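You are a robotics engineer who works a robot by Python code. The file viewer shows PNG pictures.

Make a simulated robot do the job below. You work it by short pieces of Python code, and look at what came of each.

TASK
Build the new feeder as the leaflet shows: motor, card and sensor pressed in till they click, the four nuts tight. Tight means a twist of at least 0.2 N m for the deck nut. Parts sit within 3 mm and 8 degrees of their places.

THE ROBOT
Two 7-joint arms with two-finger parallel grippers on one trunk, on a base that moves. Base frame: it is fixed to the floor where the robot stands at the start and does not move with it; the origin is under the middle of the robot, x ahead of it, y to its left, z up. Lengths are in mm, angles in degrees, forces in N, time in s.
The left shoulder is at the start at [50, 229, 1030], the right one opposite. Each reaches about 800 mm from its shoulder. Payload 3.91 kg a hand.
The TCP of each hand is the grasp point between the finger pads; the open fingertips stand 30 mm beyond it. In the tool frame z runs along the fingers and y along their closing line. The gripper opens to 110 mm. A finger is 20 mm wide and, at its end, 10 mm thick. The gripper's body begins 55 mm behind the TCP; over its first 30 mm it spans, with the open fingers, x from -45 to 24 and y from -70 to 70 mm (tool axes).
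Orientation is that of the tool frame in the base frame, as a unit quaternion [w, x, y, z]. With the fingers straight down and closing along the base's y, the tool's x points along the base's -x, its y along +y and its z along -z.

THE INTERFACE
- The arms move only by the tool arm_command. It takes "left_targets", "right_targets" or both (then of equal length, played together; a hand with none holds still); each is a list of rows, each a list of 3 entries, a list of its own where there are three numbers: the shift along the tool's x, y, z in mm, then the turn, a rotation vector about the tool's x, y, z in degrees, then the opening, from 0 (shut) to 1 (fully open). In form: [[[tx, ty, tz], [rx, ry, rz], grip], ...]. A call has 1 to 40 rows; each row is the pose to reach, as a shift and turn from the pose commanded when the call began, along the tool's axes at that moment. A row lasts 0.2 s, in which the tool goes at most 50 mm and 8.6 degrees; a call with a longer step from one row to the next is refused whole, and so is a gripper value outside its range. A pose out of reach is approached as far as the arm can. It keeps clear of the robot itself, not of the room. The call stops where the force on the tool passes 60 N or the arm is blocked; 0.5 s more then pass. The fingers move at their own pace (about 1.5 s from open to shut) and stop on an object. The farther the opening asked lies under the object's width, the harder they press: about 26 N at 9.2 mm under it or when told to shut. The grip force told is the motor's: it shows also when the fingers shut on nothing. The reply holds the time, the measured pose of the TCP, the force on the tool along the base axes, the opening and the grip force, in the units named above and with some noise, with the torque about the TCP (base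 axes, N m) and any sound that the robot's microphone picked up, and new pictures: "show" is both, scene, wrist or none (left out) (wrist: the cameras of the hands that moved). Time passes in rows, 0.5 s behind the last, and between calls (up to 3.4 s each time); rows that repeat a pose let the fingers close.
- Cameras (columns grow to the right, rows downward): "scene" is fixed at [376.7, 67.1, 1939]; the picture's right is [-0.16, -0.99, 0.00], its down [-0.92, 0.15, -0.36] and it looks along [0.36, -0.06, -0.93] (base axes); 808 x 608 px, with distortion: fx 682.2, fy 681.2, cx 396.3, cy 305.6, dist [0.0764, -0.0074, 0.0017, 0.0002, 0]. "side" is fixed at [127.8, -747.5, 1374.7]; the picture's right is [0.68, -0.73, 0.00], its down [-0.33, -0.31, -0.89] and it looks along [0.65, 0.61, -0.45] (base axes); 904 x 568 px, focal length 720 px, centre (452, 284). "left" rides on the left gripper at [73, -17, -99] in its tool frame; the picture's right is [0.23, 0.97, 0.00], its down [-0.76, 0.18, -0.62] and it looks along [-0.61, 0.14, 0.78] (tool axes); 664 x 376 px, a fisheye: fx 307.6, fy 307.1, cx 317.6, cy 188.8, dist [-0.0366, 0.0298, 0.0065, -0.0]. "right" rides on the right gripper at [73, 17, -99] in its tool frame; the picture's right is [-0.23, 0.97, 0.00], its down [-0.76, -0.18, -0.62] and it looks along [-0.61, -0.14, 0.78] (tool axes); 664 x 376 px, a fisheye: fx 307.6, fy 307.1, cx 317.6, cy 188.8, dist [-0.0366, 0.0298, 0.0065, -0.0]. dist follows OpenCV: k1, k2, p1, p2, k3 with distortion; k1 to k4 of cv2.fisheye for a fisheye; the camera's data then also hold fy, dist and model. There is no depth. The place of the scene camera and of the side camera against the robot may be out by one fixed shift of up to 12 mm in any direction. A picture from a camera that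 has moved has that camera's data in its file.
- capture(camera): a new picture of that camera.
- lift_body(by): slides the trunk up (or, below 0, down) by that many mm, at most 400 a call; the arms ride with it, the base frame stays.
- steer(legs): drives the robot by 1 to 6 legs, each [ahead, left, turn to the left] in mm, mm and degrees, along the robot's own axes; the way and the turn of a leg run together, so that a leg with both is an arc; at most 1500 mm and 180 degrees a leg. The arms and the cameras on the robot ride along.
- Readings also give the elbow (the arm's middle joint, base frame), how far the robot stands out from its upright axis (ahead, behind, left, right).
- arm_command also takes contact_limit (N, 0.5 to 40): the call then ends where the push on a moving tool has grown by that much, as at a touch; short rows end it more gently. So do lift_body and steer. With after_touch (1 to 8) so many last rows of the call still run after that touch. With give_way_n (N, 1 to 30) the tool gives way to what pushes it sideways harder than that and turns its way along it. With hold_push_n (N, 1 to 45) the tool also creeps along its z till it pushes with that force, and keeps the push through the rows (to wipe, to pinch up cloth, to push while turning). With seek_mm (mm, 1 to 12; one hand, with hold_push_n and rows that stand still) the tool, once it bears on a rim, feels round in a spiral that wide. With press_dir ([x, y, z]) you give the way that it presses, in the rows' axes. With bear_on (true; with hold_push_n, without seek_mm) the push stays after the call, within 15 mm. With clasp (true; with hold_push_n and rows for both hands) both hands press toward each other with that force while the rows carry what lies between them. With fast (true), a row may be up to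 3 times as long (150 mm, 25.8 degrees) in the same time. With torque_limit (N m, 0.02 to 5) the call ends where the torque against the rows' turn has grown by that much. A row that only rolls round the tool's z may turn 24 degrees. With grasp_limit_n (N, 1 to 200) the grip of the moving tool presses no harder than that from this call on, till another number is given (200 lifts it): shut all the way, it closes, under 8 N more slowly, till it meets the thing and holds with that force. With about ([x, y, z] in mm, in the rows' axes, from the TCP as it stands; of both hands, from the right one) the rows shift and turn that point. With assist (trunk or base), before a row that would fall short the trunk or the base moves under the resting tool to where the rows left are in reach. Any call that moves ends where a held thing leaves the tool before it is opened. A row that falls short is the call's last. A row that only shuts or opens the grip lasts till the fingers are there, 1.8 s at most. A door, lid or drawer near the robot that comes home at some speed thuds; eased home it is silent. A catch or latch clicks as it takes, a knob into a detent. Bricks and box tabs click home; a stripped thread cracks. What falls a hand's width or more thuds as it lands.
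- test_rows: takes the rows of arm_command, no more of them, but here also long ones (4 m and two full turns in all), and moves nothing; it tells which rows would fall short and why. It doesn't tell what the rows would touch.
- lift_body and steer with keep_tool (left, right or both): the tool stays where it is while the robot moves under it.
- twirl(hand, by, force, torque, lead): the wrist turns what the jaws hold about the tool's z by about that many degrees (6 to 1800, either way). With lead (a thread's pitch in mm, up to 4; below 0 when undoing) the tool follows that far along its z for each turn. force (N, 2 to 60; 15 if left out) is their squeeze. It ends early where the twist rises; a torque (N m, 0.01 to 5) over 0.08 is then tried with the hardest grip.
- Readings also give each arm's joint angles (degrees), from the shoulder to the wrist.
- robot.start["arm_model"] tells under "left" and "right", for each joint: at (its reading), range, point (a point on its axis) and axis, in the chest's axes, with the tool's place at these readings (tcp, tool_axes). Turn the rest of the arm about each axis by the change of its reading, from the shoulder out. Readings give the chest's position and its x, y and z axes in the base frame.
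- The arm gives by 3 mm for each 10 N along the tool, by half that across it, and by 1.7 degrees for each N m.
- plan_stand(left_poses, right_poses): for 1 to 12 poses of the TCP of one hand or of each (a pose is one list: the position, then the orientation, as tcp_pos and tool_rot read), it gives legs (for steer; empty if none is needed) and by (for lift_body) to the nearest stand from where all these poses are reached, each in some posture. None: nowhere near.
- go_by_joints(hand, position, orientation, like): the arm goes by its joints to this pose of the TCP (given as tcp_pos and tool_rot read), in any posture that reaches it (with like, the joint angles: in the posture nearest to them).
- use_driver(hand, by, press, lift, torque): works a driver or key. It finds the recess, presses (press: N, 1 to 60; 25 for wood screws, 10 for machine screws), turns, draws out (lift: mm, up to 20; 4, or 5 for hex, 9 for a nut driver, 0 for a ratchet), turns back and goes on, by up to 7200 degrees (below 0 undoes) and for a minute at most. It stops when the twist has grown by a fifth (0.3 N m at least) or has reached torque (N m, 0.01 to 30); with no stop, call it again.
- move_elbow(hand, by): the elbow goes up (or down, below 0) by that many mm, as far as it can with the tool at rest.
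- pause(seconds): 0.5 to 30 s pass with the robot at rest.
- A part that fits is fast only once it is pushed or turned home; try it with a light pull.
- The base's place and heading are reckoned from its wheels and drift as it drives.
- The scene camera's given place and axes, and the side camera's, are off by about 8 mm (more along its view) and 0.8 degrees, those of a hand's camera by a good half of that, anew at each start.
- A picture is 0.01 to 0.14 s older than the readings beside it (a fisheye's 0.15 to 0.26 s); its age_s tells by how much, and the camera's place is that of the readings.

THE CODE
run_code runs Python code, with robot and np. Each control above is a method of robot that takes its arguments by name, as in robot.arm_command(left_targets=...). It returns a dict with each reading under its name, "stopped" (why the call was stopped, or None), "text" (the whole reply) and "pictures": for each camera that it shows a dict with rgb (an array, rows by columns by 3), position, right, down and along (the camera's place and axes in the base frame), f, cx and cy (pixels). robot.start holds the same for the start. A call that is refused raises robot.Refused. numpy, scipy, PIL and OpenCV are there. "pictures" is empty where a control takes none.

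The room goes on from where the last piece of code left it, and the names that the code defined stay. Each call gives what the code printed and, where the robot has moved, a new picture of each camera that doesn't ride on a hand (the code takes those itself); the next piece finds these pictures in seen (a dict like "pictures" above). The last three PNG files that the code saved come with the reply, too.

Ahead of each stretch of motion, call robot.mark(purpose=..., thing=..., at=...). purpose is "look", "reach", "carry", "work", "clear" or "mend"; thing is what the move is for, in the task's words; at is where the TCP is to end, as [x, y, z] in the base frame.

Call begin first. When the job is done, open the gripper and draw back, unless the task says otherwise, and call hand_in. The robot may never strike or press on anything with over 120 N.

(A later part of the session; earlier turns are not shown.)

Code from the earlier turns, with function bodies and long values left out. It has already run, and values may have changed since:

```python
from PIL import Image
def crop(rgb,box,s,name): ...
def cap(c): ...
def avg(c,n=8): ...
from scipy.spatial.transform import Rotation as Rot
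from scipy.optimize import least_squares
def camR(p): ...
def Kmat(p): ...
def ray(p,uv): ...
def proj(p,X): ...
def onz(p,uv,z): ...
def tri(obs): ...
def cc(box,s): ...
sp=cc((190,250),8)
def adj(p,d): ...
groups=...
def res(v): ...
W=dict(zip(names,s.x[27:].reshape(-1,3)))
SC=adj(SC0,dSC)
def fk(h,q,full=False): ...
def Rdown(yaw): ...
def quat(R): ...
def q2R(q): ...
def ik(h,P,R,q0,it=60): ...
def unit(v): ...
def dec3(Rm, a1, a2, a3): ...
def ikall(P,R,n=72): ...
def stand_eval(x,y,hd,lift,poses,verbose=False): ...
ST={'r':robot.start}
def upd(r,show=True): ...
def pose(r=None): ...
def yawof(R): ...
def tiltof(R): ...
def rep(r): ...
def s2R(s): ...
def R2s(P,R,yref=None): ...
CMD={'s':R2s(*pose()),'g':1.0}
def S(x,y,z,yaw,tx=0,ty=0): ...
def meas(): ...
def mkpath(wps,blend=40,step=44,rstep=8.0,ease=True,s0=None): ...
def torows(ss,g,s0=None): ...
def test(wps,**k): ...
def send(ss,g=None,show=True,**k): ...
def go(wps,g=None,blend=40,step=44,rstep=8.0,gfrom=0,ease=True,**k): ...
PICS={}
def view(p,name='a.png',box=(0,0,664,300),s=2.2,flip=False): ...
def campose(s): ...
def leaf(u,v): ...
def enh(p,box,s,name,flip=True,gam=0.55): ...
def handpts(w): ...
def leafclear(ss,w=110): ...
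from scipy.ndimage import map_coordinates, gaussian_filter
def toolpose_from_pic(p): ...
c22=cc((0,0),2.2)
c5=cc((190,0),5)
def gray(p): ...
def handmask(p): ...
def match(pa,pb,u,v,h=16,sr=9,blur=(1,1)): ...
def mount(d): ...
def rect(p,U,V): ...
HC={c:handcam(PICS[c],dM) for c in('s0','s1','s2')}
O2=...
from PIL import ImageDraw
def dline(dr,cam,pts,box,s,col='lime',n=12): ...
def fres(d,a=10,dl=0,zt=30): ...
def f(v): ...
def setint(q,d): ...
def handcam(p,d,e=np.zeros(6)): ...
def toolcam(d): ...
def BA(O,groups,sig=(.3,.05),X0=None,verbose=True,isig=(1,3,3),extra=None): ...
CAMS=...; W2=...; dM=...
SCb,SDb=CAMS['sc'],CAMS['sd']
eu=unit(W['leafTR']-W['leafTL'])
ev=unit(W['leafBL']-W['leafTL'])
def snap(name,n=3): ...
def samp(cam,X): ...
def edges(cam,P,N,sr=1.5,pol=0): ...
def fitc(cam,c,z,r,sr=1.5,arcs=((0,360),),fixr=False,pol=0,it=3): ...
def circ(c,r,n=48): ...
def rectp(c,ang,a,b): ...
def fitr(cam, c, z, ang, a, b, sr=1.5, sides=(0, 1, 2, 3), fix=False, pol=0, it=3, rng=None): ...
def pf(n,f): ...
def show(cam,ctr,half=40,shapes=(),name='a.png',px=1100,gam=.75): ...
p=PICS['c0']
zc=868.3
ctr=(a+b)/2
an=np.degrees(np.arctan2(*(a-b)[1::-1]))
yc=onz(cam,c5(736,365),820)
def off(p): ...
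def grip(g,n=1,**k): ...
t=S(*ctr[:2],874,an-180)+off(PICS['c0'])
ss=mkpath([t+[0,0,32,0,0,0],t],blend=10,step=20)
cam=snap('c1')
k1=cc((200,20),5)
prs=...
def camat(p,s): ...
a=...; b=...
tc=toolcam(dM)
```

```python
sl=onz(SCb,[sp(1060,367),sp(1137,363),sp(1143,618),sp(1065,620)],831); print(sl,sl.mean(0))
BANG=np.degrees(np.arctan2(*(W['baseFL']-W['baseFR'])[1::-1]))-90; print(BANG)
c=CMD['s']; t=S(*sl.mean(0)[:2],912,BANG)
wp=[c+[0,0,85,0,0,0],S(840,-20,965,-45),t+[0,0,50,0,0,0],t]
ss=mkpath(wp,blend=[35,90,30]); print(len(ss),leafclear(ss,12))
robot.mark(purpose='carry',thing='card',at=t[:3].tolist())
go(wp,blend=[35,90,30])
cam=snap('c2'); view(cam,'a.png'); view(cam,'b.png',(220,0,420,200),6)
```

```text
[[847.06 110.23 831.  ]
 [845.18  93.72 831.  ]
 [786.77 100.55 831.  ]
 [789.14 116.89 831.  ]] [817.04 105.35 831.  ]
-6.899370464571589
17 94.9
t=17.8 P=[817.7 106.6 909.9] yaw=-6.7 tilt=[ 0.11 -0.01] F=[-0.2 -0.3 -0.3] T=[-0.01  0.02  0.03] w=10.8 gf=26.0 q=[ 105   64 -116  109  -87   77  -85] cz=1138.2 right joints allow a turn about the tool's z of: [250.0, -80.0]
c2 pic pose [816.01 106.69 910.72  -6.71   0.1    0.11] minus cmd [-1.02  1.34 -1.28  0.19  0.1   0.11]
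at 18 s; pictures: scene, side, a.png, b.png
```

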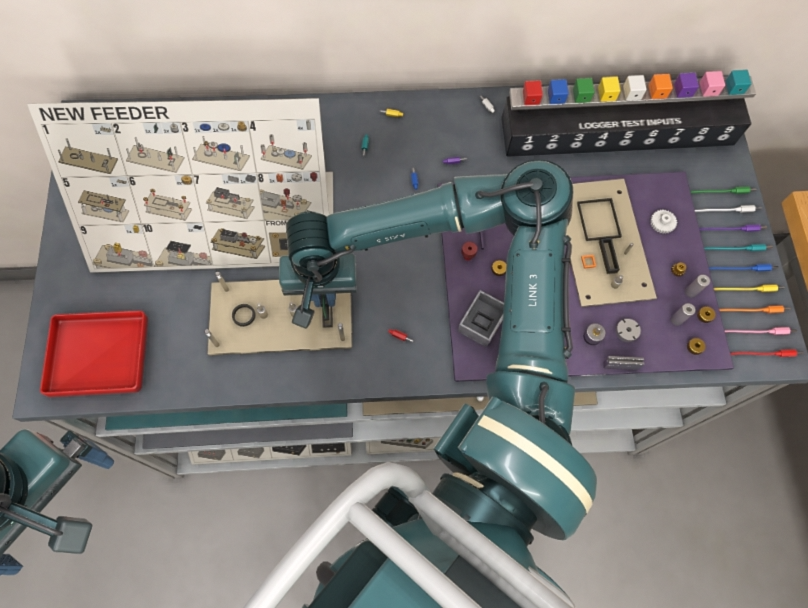

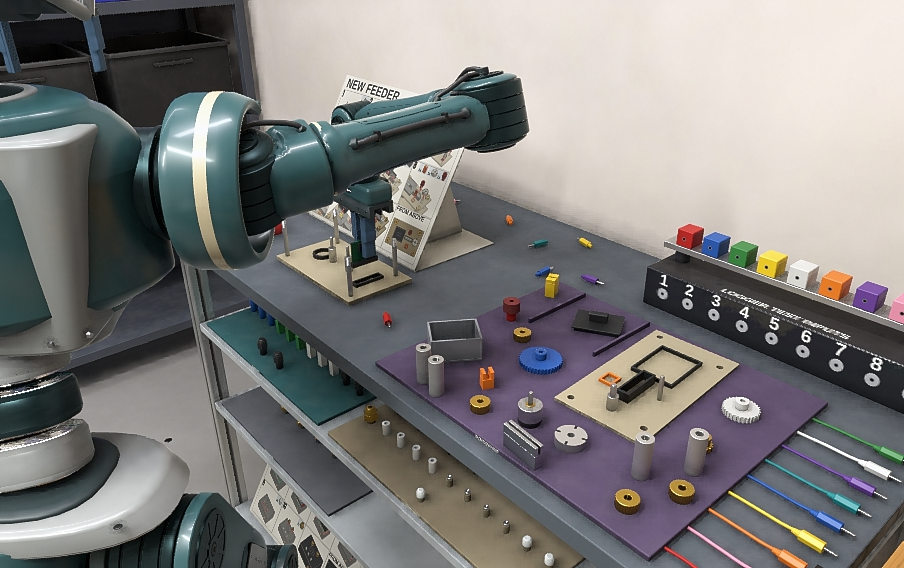

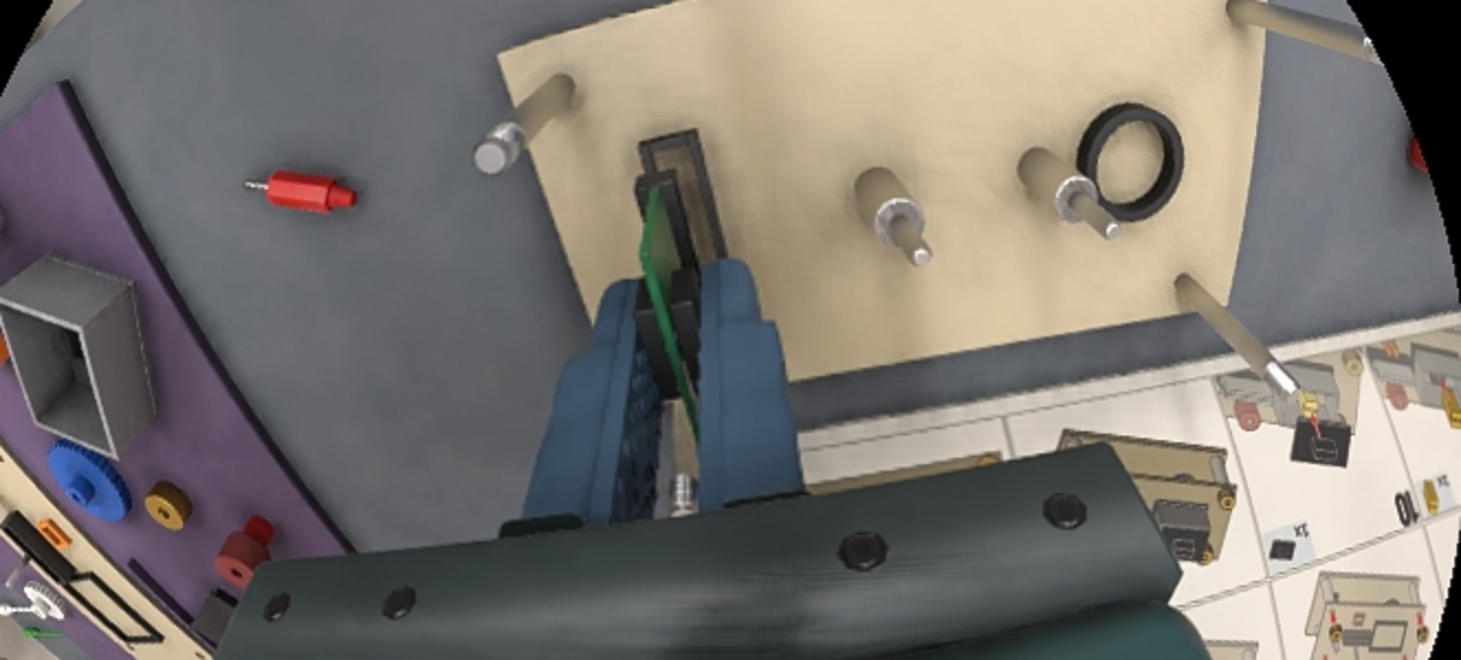

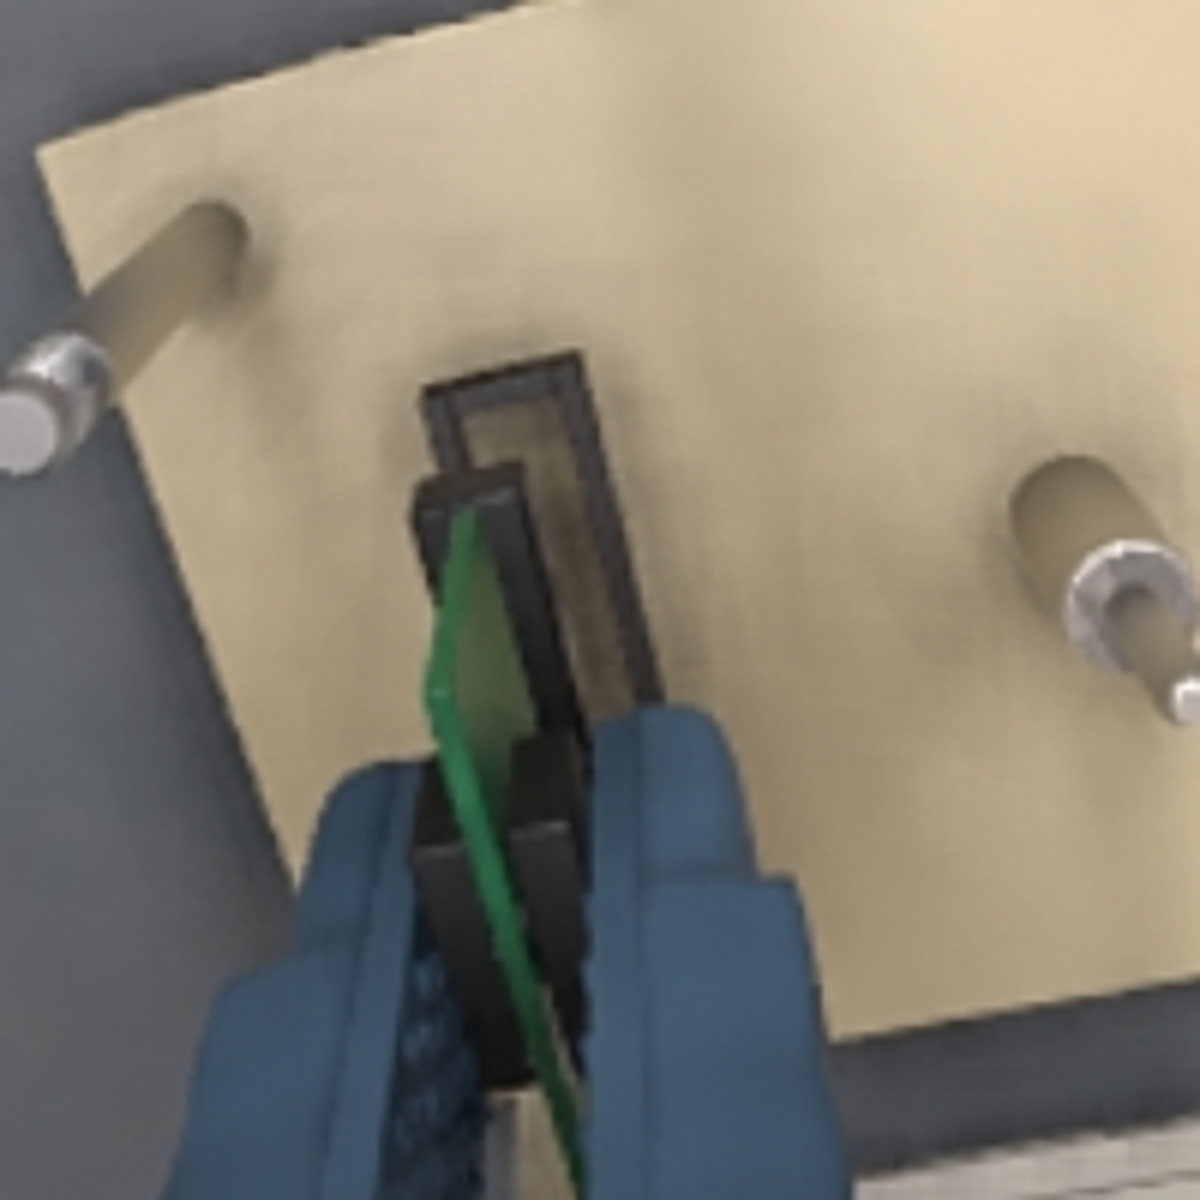

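```python
k2=cc((220,0),6)
O2+=[(k,'c2',c22(*uv)) for k,uv in dict(ax2=(921,256),ax1=(1111,230),rplug=(247,185),matFL=(62,81),hopA=(113,459),hopD=(81,329),nut1=(163,511),red=(236,574),blue=(78,493),postBL=(1291,388)).items()]
O2+=[('baseFR','c2',k2(37,152)),('postFR','c2',k2(22,432))]
for i,(a,b) in enumerate(prs[:6]): O2+=[(f'y{i}','c0',c5(*a)),(f'y{i}','c1',k1(*b))]
O2+=[('red','c1',k1(8,928))]
HC['c2']=handcam(PICS['c2'],dM)
have={o[0] for o in O2}; SC_old=adj(SC,np.array([1.92,4.51,-6.96,-0.25,0.05,-0.32]))
n=0
for k in [k for k in have if k[0]=='L']:
    X=W2[k]-W['leafTL']; m=match(SCb,HC['c2'],X@eu,X@ev,sr=5,blur=(.8,2))
    if m is not None: O2.append((k,'c2',m)); n+=1
print(n)
groups2=groups+[['y0','y1','y2'],['cardL','cardR'],['cubeR','cubeB']]
dM2,CAMS,W2=BA(O2,groups2,sig=(1.5,.2),X0=W2,isig=(.01,.01,.01))
for k in ('cardL','cardR','baseFR','postFR','postBL','ax1','ax2','matFL','matBL','y0'): print(k,W2[k])
```

```text
2
mount [-0.33  4.16 -4.49  0.44 -0.4  -0.42  0.   -0.   -0.  ] +- [0.38 0.26 0.75 0.08 0.14 0.1  0.01 0.01 0.01] cost 114.5 fp [ 9.48  0.53 30.02] 2
sc 96 rms 0.3 [ 2.29  4.01  0.29 -0.17  0.11 -0.46] [('postBL', 1.3), ('cardR', 1.3)]
sd 45 rms 0.42 [-5.02  6.44  5.55 -0.07  0.07 -0.42] [('hopC', 1.5)]
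c0 22 rms 0.44 [ 1.25  0.65 -1.75 -0.   -0.1   0.35] [('hopB', 1.3)]
c1 7 rms 0.14 [ 1.36  0.84 -0.82 -0.01 -0.09 -0.38] []
c2 14 rms 0.7 [-0.13 -0.83 -0.57  0.01  0.19 -0.53] [('hopA', 1.6), ('blue', 1.5)]
s0 66 rms 0.34 [-0.19  0.09  0.18  0.03  0.05 -0.07] [('leafBR', 1.5)]
s1 12 rms 0.13 [-4.67 -2.02  2.16 -0.56  0.02  0.1 ] []
s2 50 rms 0.09 [-0.2   0.44  1.17  0.09 -0.06 -0.03] []
cardL [ 960.04 -133.84  866.54]
cardR [ 945.66 -178.91  866.69]
baseFR [748.69  73.86 824.02]
postFR [765.39  86.95 893.42]
postBL [886.7  272.43 893.26]
ax1 [830.51 214.   872.87]
ax2 [824.16 162.01 872.8 ]
matFL [662.46 -87.13 819.47]
matBL [1040.69 -132.56  817.96]
y0 [ 977.84 -149.89  855.42]
at 18 s; pictures: none, as the robot has not moved
```

```python
dM=dM2; tc=toolcam(dM); cam=handcam(PICS['c2'],dM); p=PICS['c2']
def intool(p,X): P,R=toolpose_from_pic(p); return (np.array(X)-P)@R
zb=824.6
for nm,uv,zs in (('outer bottom L',(421,386),[zb]),('outer bottom R',(581,350),[zb]),('outer top L',(424,402),[828,829,830]),('outer top R',(577,365),[828,829,830]),('inner top L',(463,417),[828,829,830]),('inner top R',(556,396),[828,829,830]),('inner side far',(637,703),[zb,829]),('outer side far',(664,700),[zb,829])):
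    print(nm,[intool(p,onz(cam,k2(*uv),z)) for z in zs])
for nm,uv,zs in (('foot bottom L',(418,484),(53,55,57)),('foot bottom R',(522,462),(53,55,57)),('foot top L',(413,512),(48,50,52)),('foot top R',(519,490),(48,50,52)),('card top',(437,693),(5,7,9)),('chipL',(417,850),(9,11,13)),('chipR',(572,823),(9,11,13)),('chipL far',(483,1088),(9,11,13))):
    print(nm,[onz(tc,k2(*uv),z) for z in zs])
_=show(cam,[800,107,835],(40,40),[],px=1300)
```

```text
outer bottom L [array([25.82, -8.69, 86.16])]
outer bottom R [array([25.86,  8.4 , 86.18])]
outer top L [array([24.88, -8.3 , 82.76]), array([25.14, -8.14, 81.76]), array([25.4 , -7.98, 80.76])]
outer top R [array([25.2 ,  7.87, 82.78]), array([25.46,  7.94, 81.78]), array([25.72,  8.02, 80.78])]
inner top L [array([22.3 , -4.81, 82.76]), array([22.58, -4.67, 81.76]), array([22.85, -4.53, 80.76])]
inner top R [array([22.36,  5.02, 82.77]), array([22.63,  5.11, 81.77]), array([22.91,  5.2 , 80.77])]
inner side far [array([-16.01,   5.35,  86.09]), array([-13.93,   5.72,  81.69])]
outer side far [array([-16.28,   8.4 ,  86.09]), array([-14.19,   8.7 ,  81.7 ])]
foot bottom L [array([25.29, -6.04, 53.  ]), array([24.68, -6.39, 55.  ]), array([24.06, -6.74, 57.  ])]
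foot bottom R [array([25.18,  3.33, 53.  ]), array([24.56,  3.1 , 55.  ]), array([23.94,  2.87, 57.  ])]
foot top L [array([24.42, -6.26, 48.  ]), array([23.77, -6.62, 50.  ]), array([23.12, -6.98, 52.  ])]
foot top R [array([24.28,  3.06, 48.  ]), array([23.63,  2.82, 50.  ]), array([22.98,  2.57, 52.  ])]
card top [array([25.89, -0.19,  5.  ]), array([25.01, -0.59,  7.  ]), array([24.13, -0.99,  9.  ])]
chipL [array([12.63, -5.55,  9.  ]), array([11.54, -6.03, 11.  ]), array([10.46, -6.51, 13.  ])]
chipR [array([12.34,  5.51,  9.  ]), array([11.24,  5.23, 11.  ]), array([10.15,  4.95, 13.  ])]
chipL far [array([-8.79, -6.34,  9.  ]), array([-10.26,  -6.83,  11.  ]), array([-11.73,  -7.33,  13.  ])]
a.png box (264, 41) s 16
at 18 s; pictures: a.png
```

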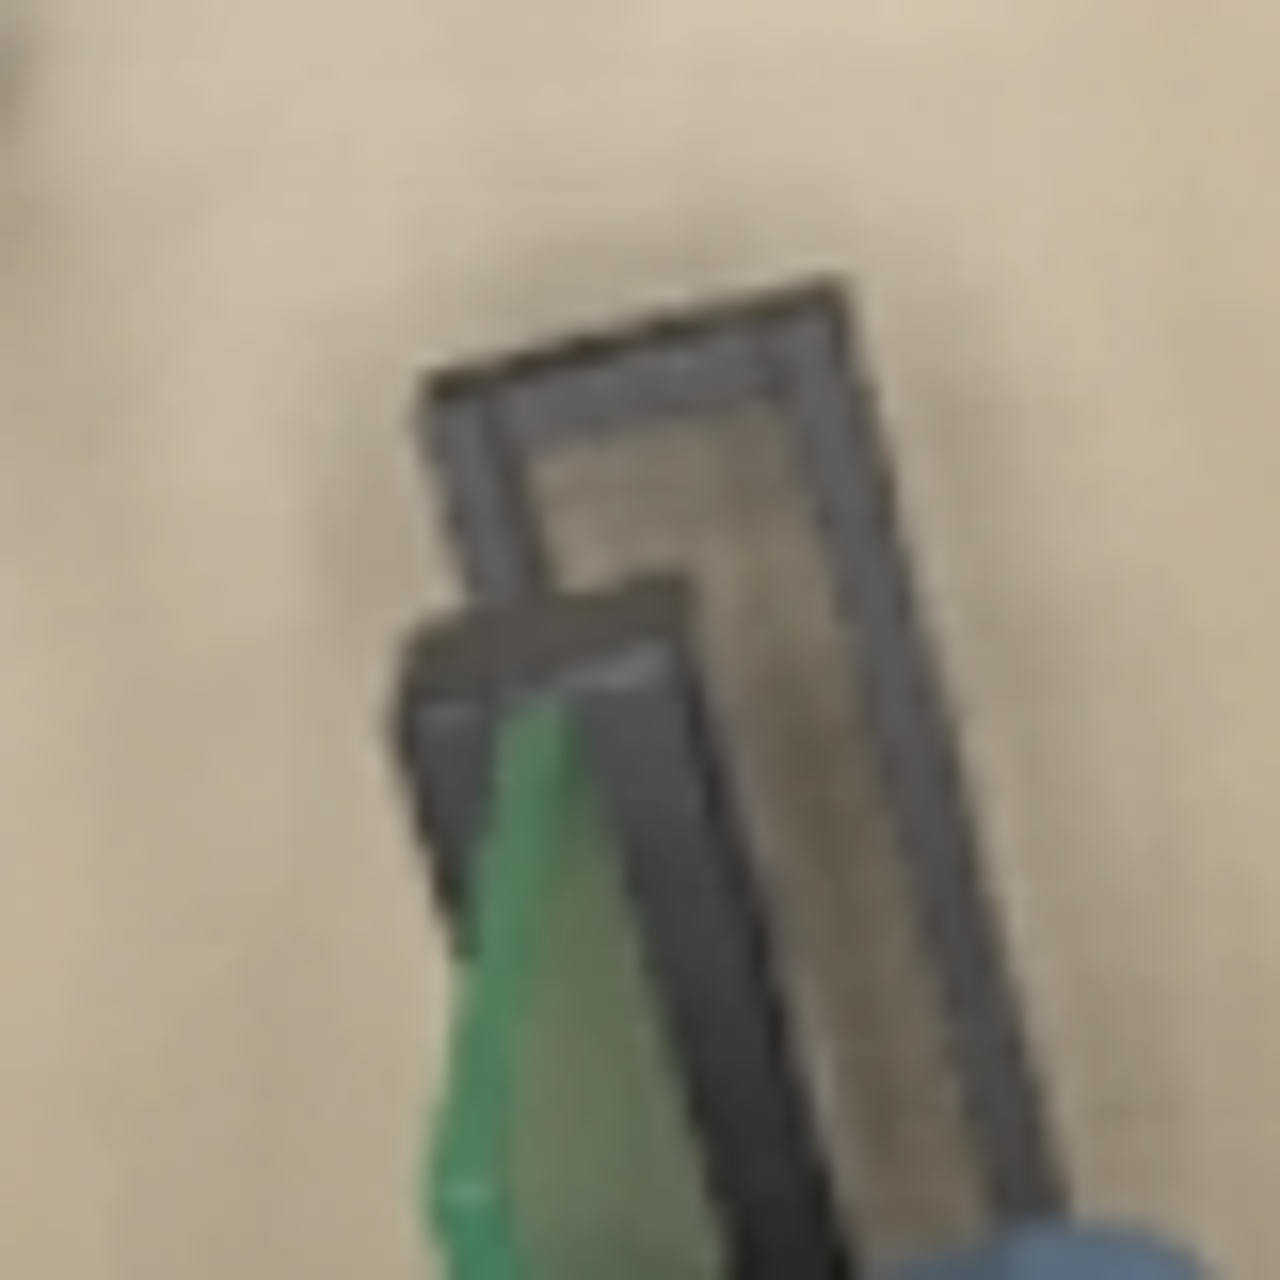

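```python
def tshift(dx=0,dy=0,dz=0,dyaw=0,s=None):
    s=(CMD['s'] if s is None else s).copy(); s[:3]+=Rdown(s[3])@[dx,dy,0]; s[2]+=dz; s[3]+=dyaw; return s
t=tshift(-2.45,1.2,888.5-910.7)
robot.mark(purpose='carry',thing='card',at=t[:3].tolist())
go([t],step=12)
cam=snap('c3'); k=show(cam,[795,108,832],(30,30),[],px=1300)
```

```text
t=18.9 P=[820.  106.7 889.6] yaw=-7.0 tilt=[0. 0.] F=[-0.2  0.6 -0.3] T=[ 0.02  0.02 -0.02] w=10.8 gf=26.2 q=[ 102   63 -116  107  -89   74  -85] cz=1138.2 right joints allow a turn about the tool's z of: [250.0, -80.0]
c3 pic pose [819.29 106.64 888.57  -6.89   0.08   0.08] minus cmd [-0.32  0.39 -1.23  0.01  0.08  0.08]
a.png box (268, 48) s 21
at 19 s; pictures: scene, side, a.png
```

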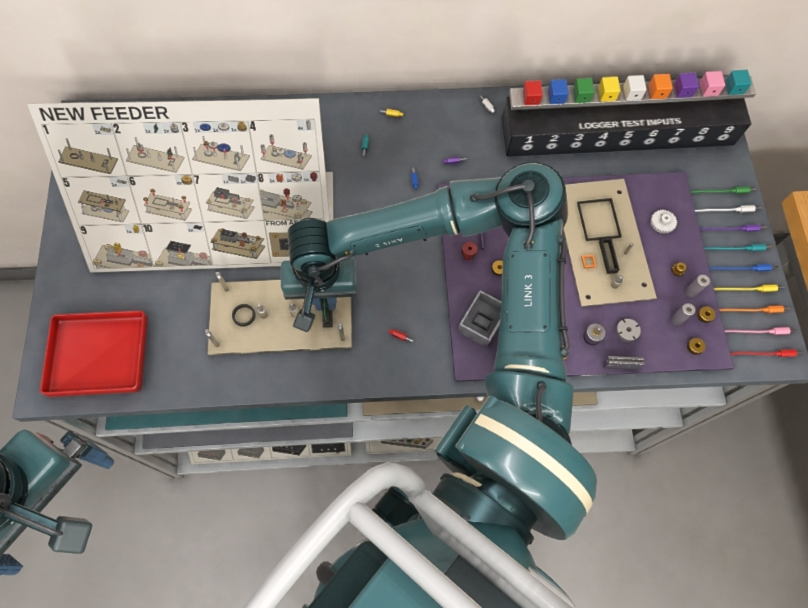

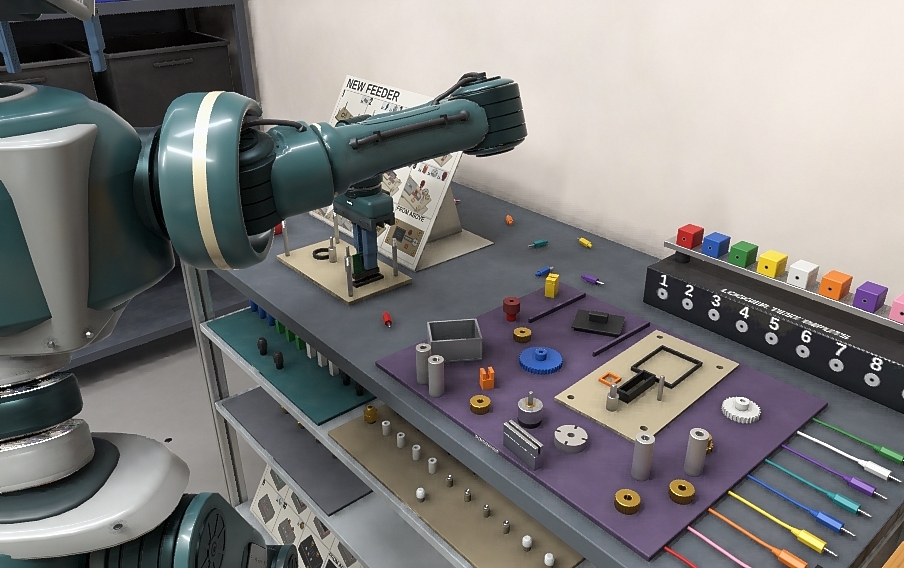

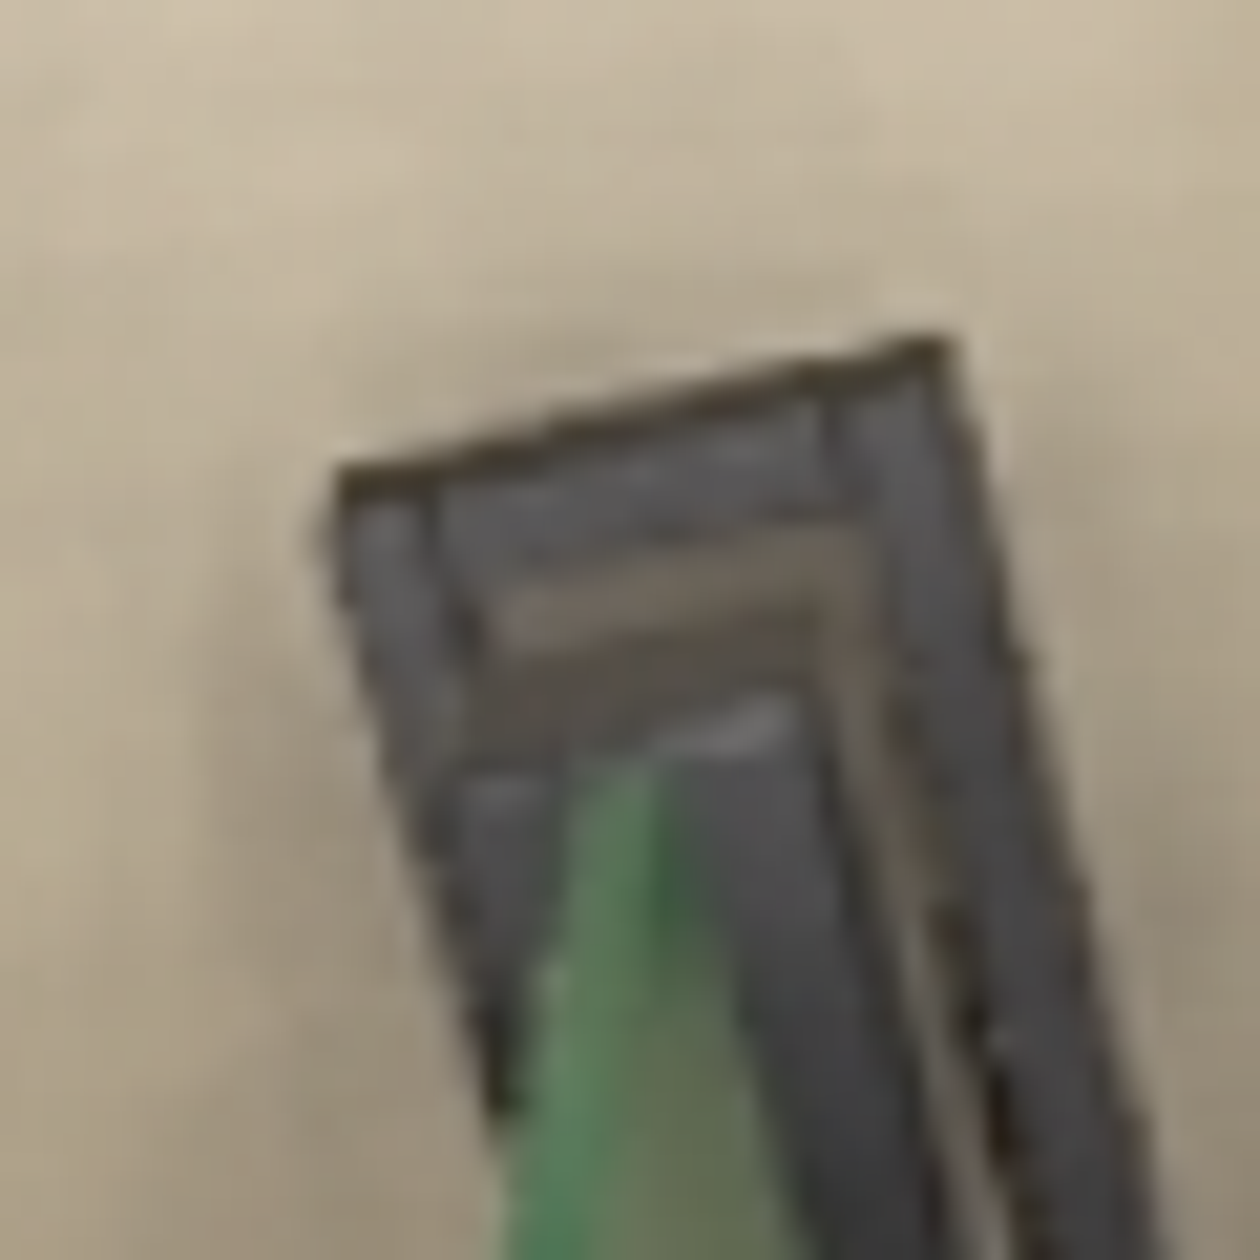

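```python
p=PICS['c3']
for nm,uv,zs in (('outer bottom L',(333,465),[zb]),('outer bottom R',(955,330),[zb]),('outer top L',(325,515),[828,829,830]),('outer top R',(955,372),[828,829,830]),('inner top L',(490,590),[828,829,830]),('inner top R',(870,520),[828,829,830]),('outer side far',(1165,1230),[zb,829])):
    print(nm,[intool(p,onz(cam,k(*uv),z)) for z in zs])
for nm,uv,zs in (('foot bottom L',(460,690),(53,55)),('foot bottom R',(822,598),(53,55)),('foot top L',(425,778),(48,50)),('foot top R',(820,685),(48,50)),('foot side far',(950,1200),(53,55))):
    print(nm,[onz(tc,k(*uv),z) for z in zs])
```

```text
outer bottom L [array([28.93, -9.51, 64.  ])]
outer bottom R [array([28.77,  7.37, 64.02])]
outer top L [array([28.53, -9.46, 60.6 ]), array([28.8 , -9.27, 59.6 ]), array([29.08, -9.08, 58.6 ])]
outer top R [array([28.54,  7.39, 60.62]), array([28.82,  7.48, 59.62]), array([29.09,  7.56, 58.62])]
inner top L [array([25.42, -5.8 , 60.6 ]), array([25.71, -5.64, 59.6 ]), array([26.  , -5.47, 58.6 ])]
inner top R [array([25.01,  4.31, 60.61]), array([25.31,  4.42, 59.61]), array([25.6 ,  4.52, 58.61])]
outer side far [array([ 1.67,  7.1 , 63.98]), array([ 3.56,  7.47, 59.58])]
foot bottom L [array([25.2 , -5.97, 53.  ]), array([24.58, -6.32, 55.  ])]
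foot bottom R [array([25.49,  3.45, 53.  ]), array([24.88,  3.23, 55.  ])]
foot top L [array([24.69, -6.53, 48.  ]), array([24.04, -6.9 , 50.  ])]
foot top R [array([24.82,  3.44, 48.  ]), array([24.17,  3.21, 50.  ])]
foot side far [array([ 8.45,  2.76, 53.  ]), array([ 7.61,  2.52, 55.  ])]
at 19 s; pictures: none, as the robot has not moved
```

```python
def lin(a,b,n): return [a+(b-a)*(i+1)/n for i in range(n)]
a=tshift(.4,.5,-2); b=tshift(.4,.5,-13)
robot.mark(purpose='work',thing='card',at=(b[:3]+[0,0,3]).tolist())
r=send([a]+lin(a,b,6),contact_limit=5)
cam=snap('c4'); k=show(cam,[795,108,832],(30,30),[],px=900)
```

```text
t=20.8 P=[819.4 108.5 884. ] yaw=-7.0 tilt=[ 0.11 -0.01] F=[-0.1  0.4  1.3] T=[ 0.01 -0.01  0.  ] w=10.8 gf=25.6 q=[ 101   62 -116  107  -90   73  -85] cz=1138.1 right joints allow a turn about the tool's z of: [250.0, -80.0] stopped in row 7 (right hand): the force on the tool changed by as much as was asked; the commanded pose now lies on the row's line, as far along as the tool got
STOPPED stopped in row 7 (right hand): the force on the tool changed by as much as was asked; the commanded pose now lies on the row's line, as far along as the tool got
c4 pic pose [819.37 108.84 881.6   -6.88   0.19   0.09] minus cmd [-0.03  0.34 -2.4   0.12  0.19  0.21]
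a.png box (263, 54) s 15
at 21 s; pictures: scene, side, a.png
```

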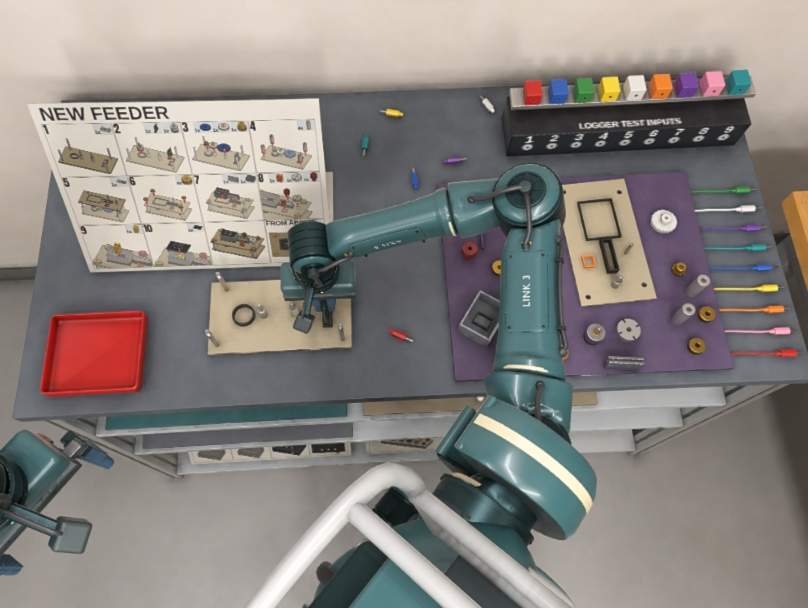

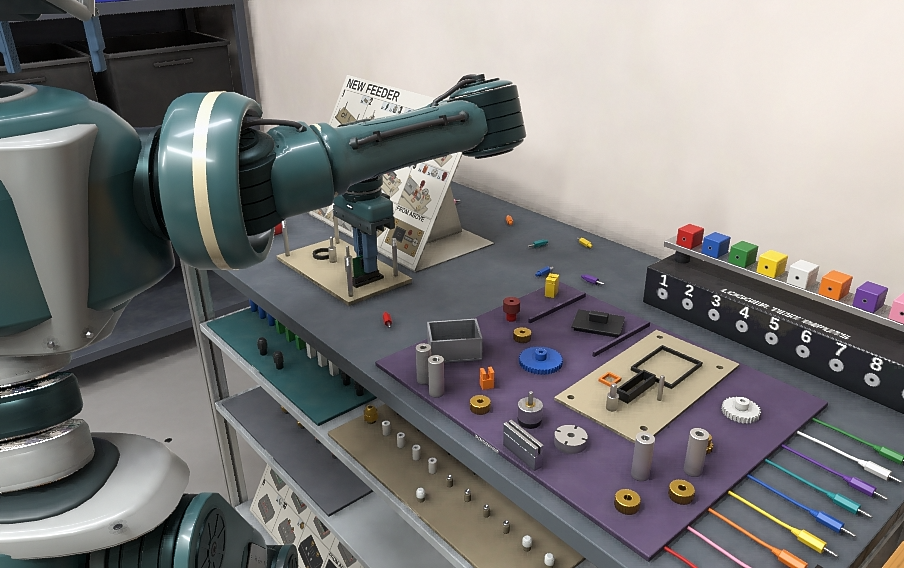

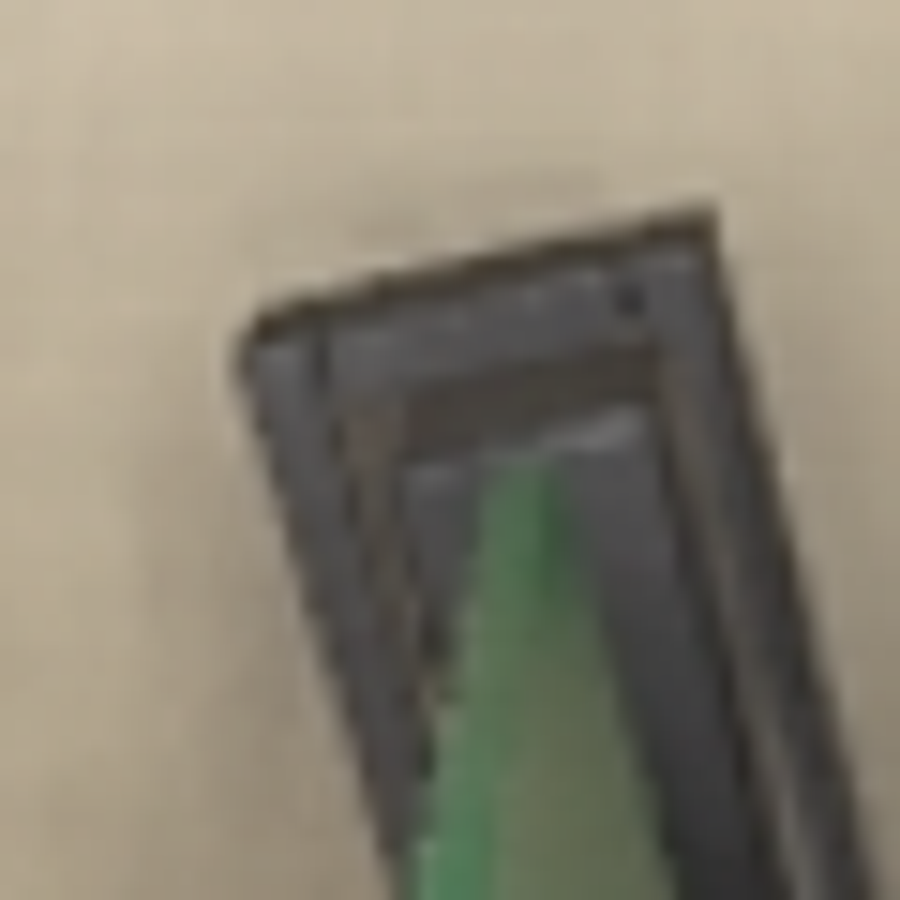

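```python
p=PICS['c4']
for nm,uv,zs in (('outer bottom L',(252,312),[zb]),('outer bottom R',(718,203),[zb]),('outer top L',(228,362),[828,829,830]),('outer top R',(716,245),[828,829,830]),('outer side far',(880,880),[zb,829])):
    print(nm,[intool(p,onz(cam,k(*uv),z)) for z in zs])
for nm,uv,zs in (('foot bottom L',(402,400),(53,55)),('foot bottom R',(660,345),(53,55)),('foot top L',(385,468),(48,50)),('foot top R',(660,400),(48,50))):
    print(nm,[onz(tc,k(*uv),z) for z in zs])
print(ST['r']['text'])
```

```text
outer bottom L [array([ 28.72, -11.06,  57.02])]
outer bottom R [array([28.8 ,  6.12, 57.08])]
outer top L [array([ 28.05, -11.71,  53.62]), array([ 28.34, -11.5 ,  52.62]), array([ 28.63, -11.29,  51.62])]
outer top R [array([28.23,  6.01, 53.68]), array([28.52,  6.11, 52.68]), array([28.81,  6.2 , 51.68])]
outer side far [array([ 1.13,  5.88, 57.02]), array([ 3.11,  6.3 , 52.63])]
foot bottom L [array([25.31, -5.99, 53.  ]), array([24.69, -6.34, 55.  ])]
foot bottom R [array([25.21,  3.31, 53.  ]), array([24.59,  3.08, 55.  ])]
foot top L [array([24.55, -6.34, 48.  ]), array([23.9, -6.7, 50. ])]
foot top R [array([24.79,  3.42, 48.  ]), array([24.15,  3.18, 50.  ])]
time: 20.8
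left_tcp_pos: [507.3, 386.3, 1219.1]
left_tool_rot: [0.0, -0.38, 0.925, 0.001]
left_contact_force: [-1.1, 0.3, 0.1]
left_wrist_torque: [-0.02, 0.05, 0.0]
left_grip_width: 110.0
left_grasp_force: 0.0
left_joint angles: [117.3, 27.1, -75.8, 89.3, -63.5, 115.2, -108.5]
left_elbow: [257.0, 488.8, 1273.9]
right_tcp_pos: [819.4, 108.5, 884.0]
right_tool_rot: [0.001, 0.061, 0.998, 0.0]
right_contact_force: [-0.1, 0.4, 1.3]
right_wrist_torque: [0.01, -0.01, 0.0]
right_grip_width: 10.8
right_grasp_force: 25.6
right_joint angles: [101.1, 62.4, -116.2, 106.9, -89.8, 72.9, -85.2]
right_elbow: [790.1, -178.3, 1158.0]
right joints allow a turn about the tool's z of: [250.0, -80.0]
trunk travel left (down, up): [-358.0, 145.0]
robot x, y, heading: [289.6, 29.4, 44.6]
stands out: [489.0, 295.0, 420.0, 565.0]
chest position: [294.5, 29.1, 1138.1]
chest axes: [[0.7119, 0.7022, 0.0001], [-0.7022, 0.7119, -0.0001], [-0.0001, 0.0, 1.0]]
stopped in row 7 (right hand): the force on the tool changed by as much as was asked; the commanded pose now lies on the row's line, as far along as the tool got
at 21 s; pictures: none, as the robot has not moved
```

```python
CMD['s'][3:]=[BANG,0,0]
robot.mark(purpose='work',thing='card',at=[819.4,107.5,878])
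send([tshift(0.2,-1.0,0)])
r=send([CMD['s']]*3,hold_push_n=20,seek_mm=3)
cam=snap('c5'); k=show(cam,[795,108,832],(30,30),[],px=900)
```

```text
t=21.5 P=[819.9 106.4 883.8] yaw=-7.0 tilt=[ 0.11 -0.01] F=[-0.3 -0.1  0.2] T=[0.   0.   0.02] w=10.8 gf=26.1 q=[ 101   63 -116  107  -90   73  -85] cz=1138.2 right joints allow a turn about the tool's z of: [250.0, -80.0]
t=25.3 P=[821.4 106.8 876.9] yaw=-6.8 tilt=[-0.11  0.12] F=[-1.9 -0.2  2.4] T=[-0.01 -0.01 -0.01] w=10.8 gf=26.0 q=[ 100   63 -116  107  -90   72  -86] cz=1137.8 right joints allow a turn about the tool's z of: [250.0, -80.0] the right tool went since the first touch: [1.6, -0.5, -5.7] heard: snap stopped in row 3 (right hand): it sank and bears again, or is held from two sides; the commanded pose is now the measured one
STOPPED stopped in row 3 (right hand): it sank and bears again, or is held from two sides; the commanded pose is now the measured one
c5 pic pose [821.17 105.91 876.25  -6.8    0.17   0.06] minus cmd [-0.23 -0.89 -0.65 -0.03  0.05 -0.05]
a.png box (267, 52) s 15
at 25 s; pictures: scene, side, a.png
```

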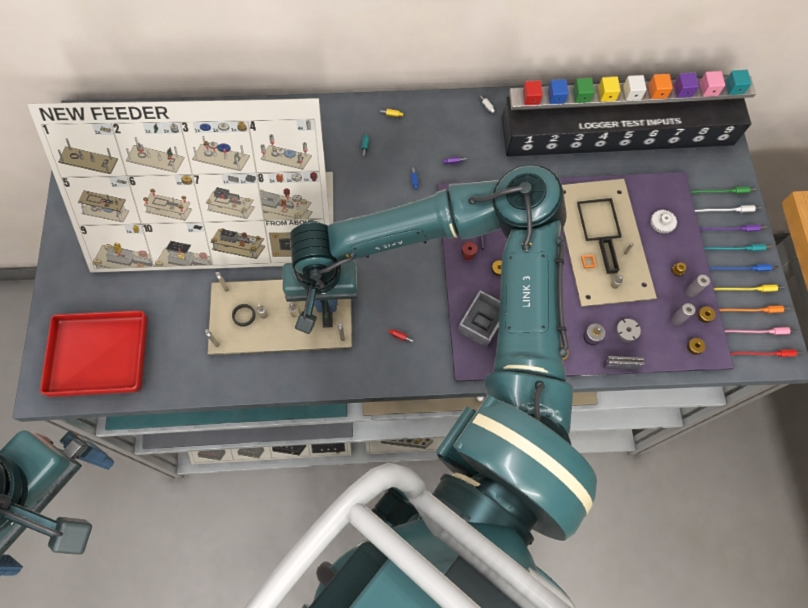

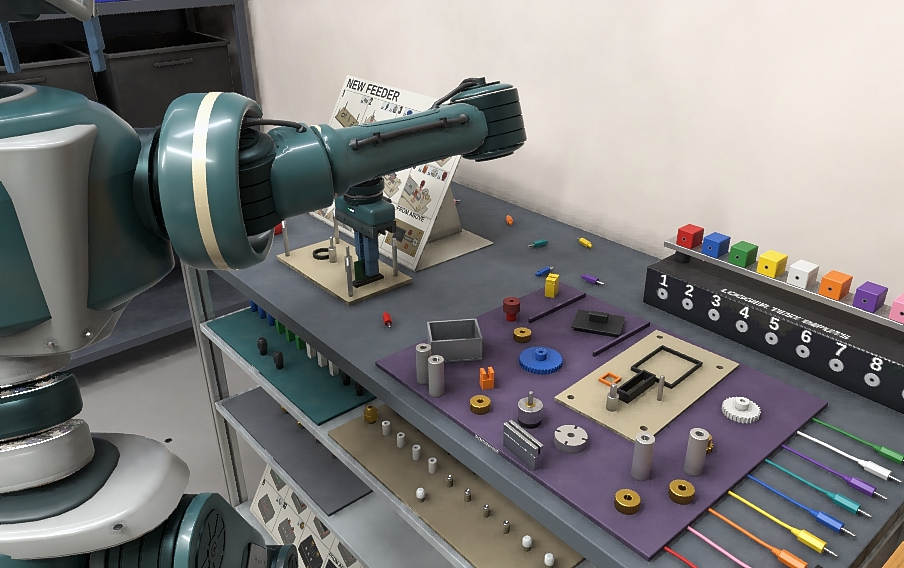

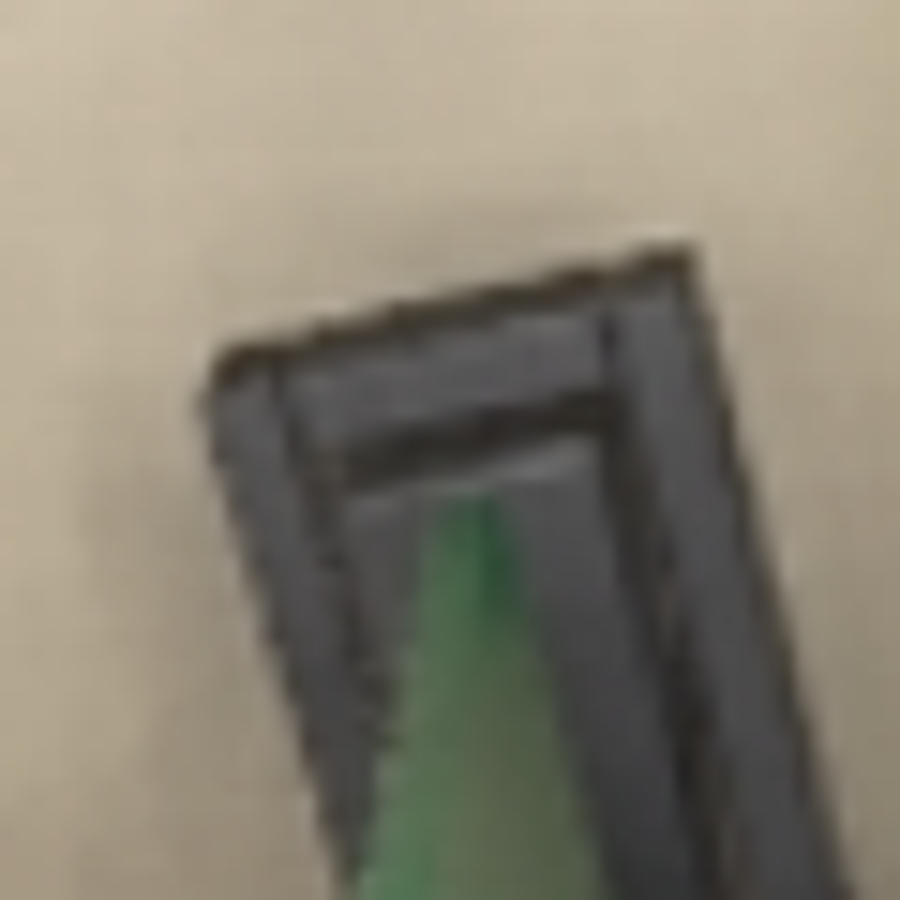

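```python
CMD['s'][3:]=[BANG,0,0]
def pull(d=2.2):
    a=CMD['s'].copy(); b=tshift(dz=d)
    return send(lin(a,b,2)+[b,b])
robot.mark(purpose='work',thing='card',at=[821,106.5,879])
r=pull(2.0)
cam=snap('c6'); k=show(cam,[795,108,832],(30,30),[],px=900)
```

```text
t=26.2 P=[821.5 106.8 876.9] yaw=-6.8 tilt=[-0.11  0.12] F=[-2.6  1.2 -2.4] T=[ 0.03 -0.04 -0.02] w=10.8 gf=26.1 q=[ 100   63 -116  107  -90   72  -86] cz=1138.1 right joints allow a turn about the tool's z of: [250.0, -80.0]
c6 pic pose [821.15 105.91 876.23  -6.8    0.17   0.07] minus cmd [-0.25 -0.89 -2.67  0.1   0.17  0.07]
a.png box (267, 52) s 15
at 26 s; pictures: scene, side, a.png
```

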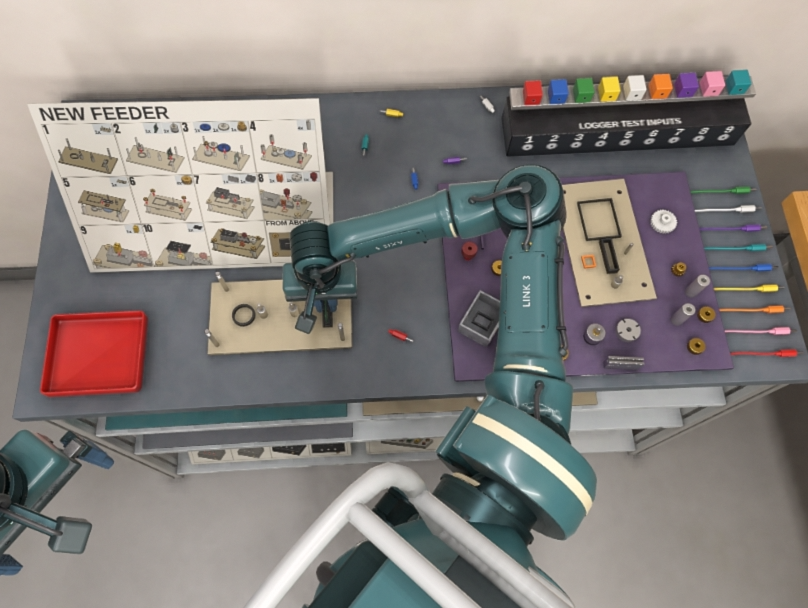

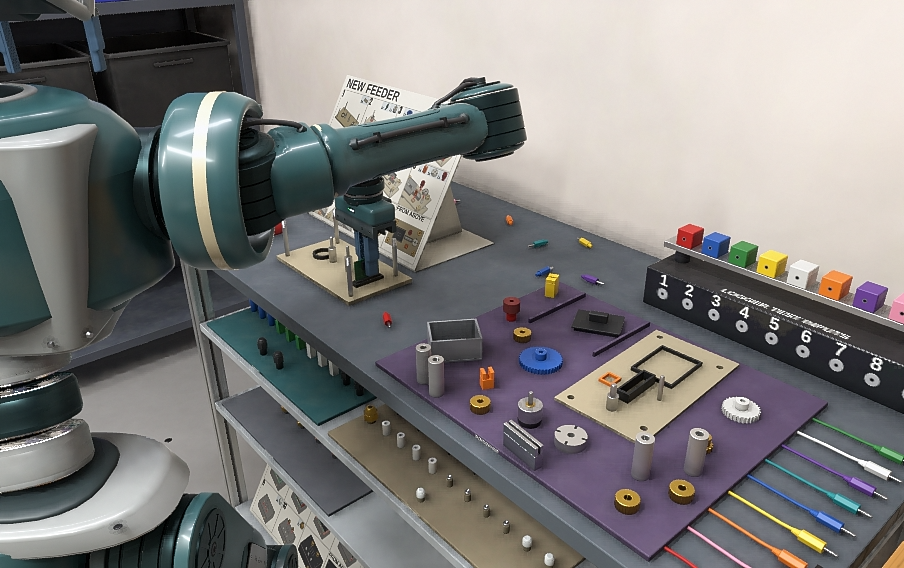

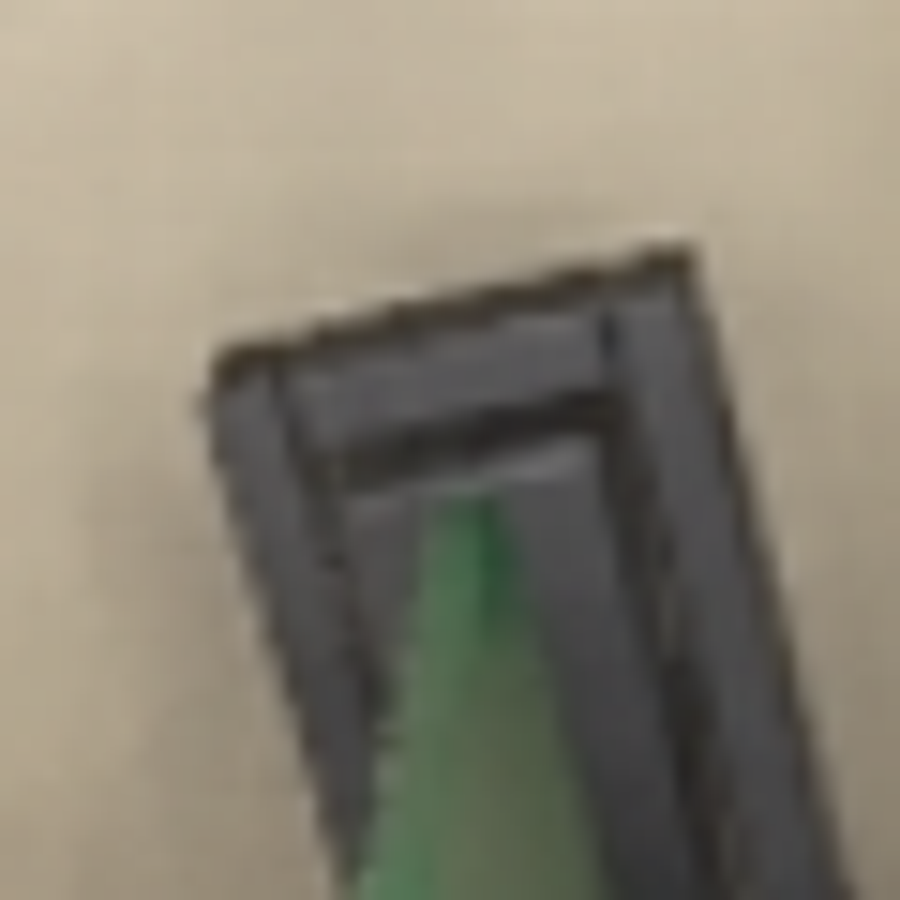

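```python
def release(w,wps,blend=40,wait=1,g2=None,g2from=3,**k):
    ss=[CMD['s'].copy()]*wait+list(mkpath(wps,blend,**k)); gs=np.full(len(ss),w/110)
    if g2 is not None: gs[wait+g2from:]=g2/110
    return send(ss,gs)
CMD['s'][:3]=[821.4,106.8,878.9]
c=CMD['s']; t=S(698,-329,915,-97)
wp=[c+[0,0,70,0,0,0],S(850,-120,950,-45),t+[0,0,30,0,0,0],t]
test(wp,blend=[25,150,20])
robot.mark(purpose='clear',thing='card',at=(c[:3]+[0,0,70]).tolist())
robot.mark(purpose='reach',thing='motor',at=t[:3].tolist())
release(22,wp,blend=[25,150,20],g2=46,g2from=4)
cam=snap('m0'); view(cam,'a.png')
```

```text
16 rows: right hand would fall short: row 14, 15, 16 (row 14: joint 2 at its end (1 is at the shoulder); short by 26.0 mm and 5.0 degrees; another posture of the arm reaches the last pose; with assist the robot looks for a place from which the rows are in reach)
t=30.2 P=[ 723.2 -296.5  943. ] yaw=-88.9 tilt=[-0.4  -0.25] F=[ 0.6  0.  -0.1] T=[-0.04 -0.01  0.  ] w=45.9 gf=0.1 q=[ 81 146 -89 127 -87  82 -66] cz=1136.2 right hand out of reach, approached as far as the arm can: row 15 (row 15: joint 2 at its end (1 is at the shoulder); short by 27.0 mm and 5.0 degrees) right joints allow a turn about the tool's z of: [240.0, -100.0]
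m0 pic pose [ 723.   -297.71  944.19  -88.97   -0.07    0.37] minus cmd [25.   31.29 29.19  8.03 -0.07  0.37]
at 30 s; pictures: scene, side, a.png
```

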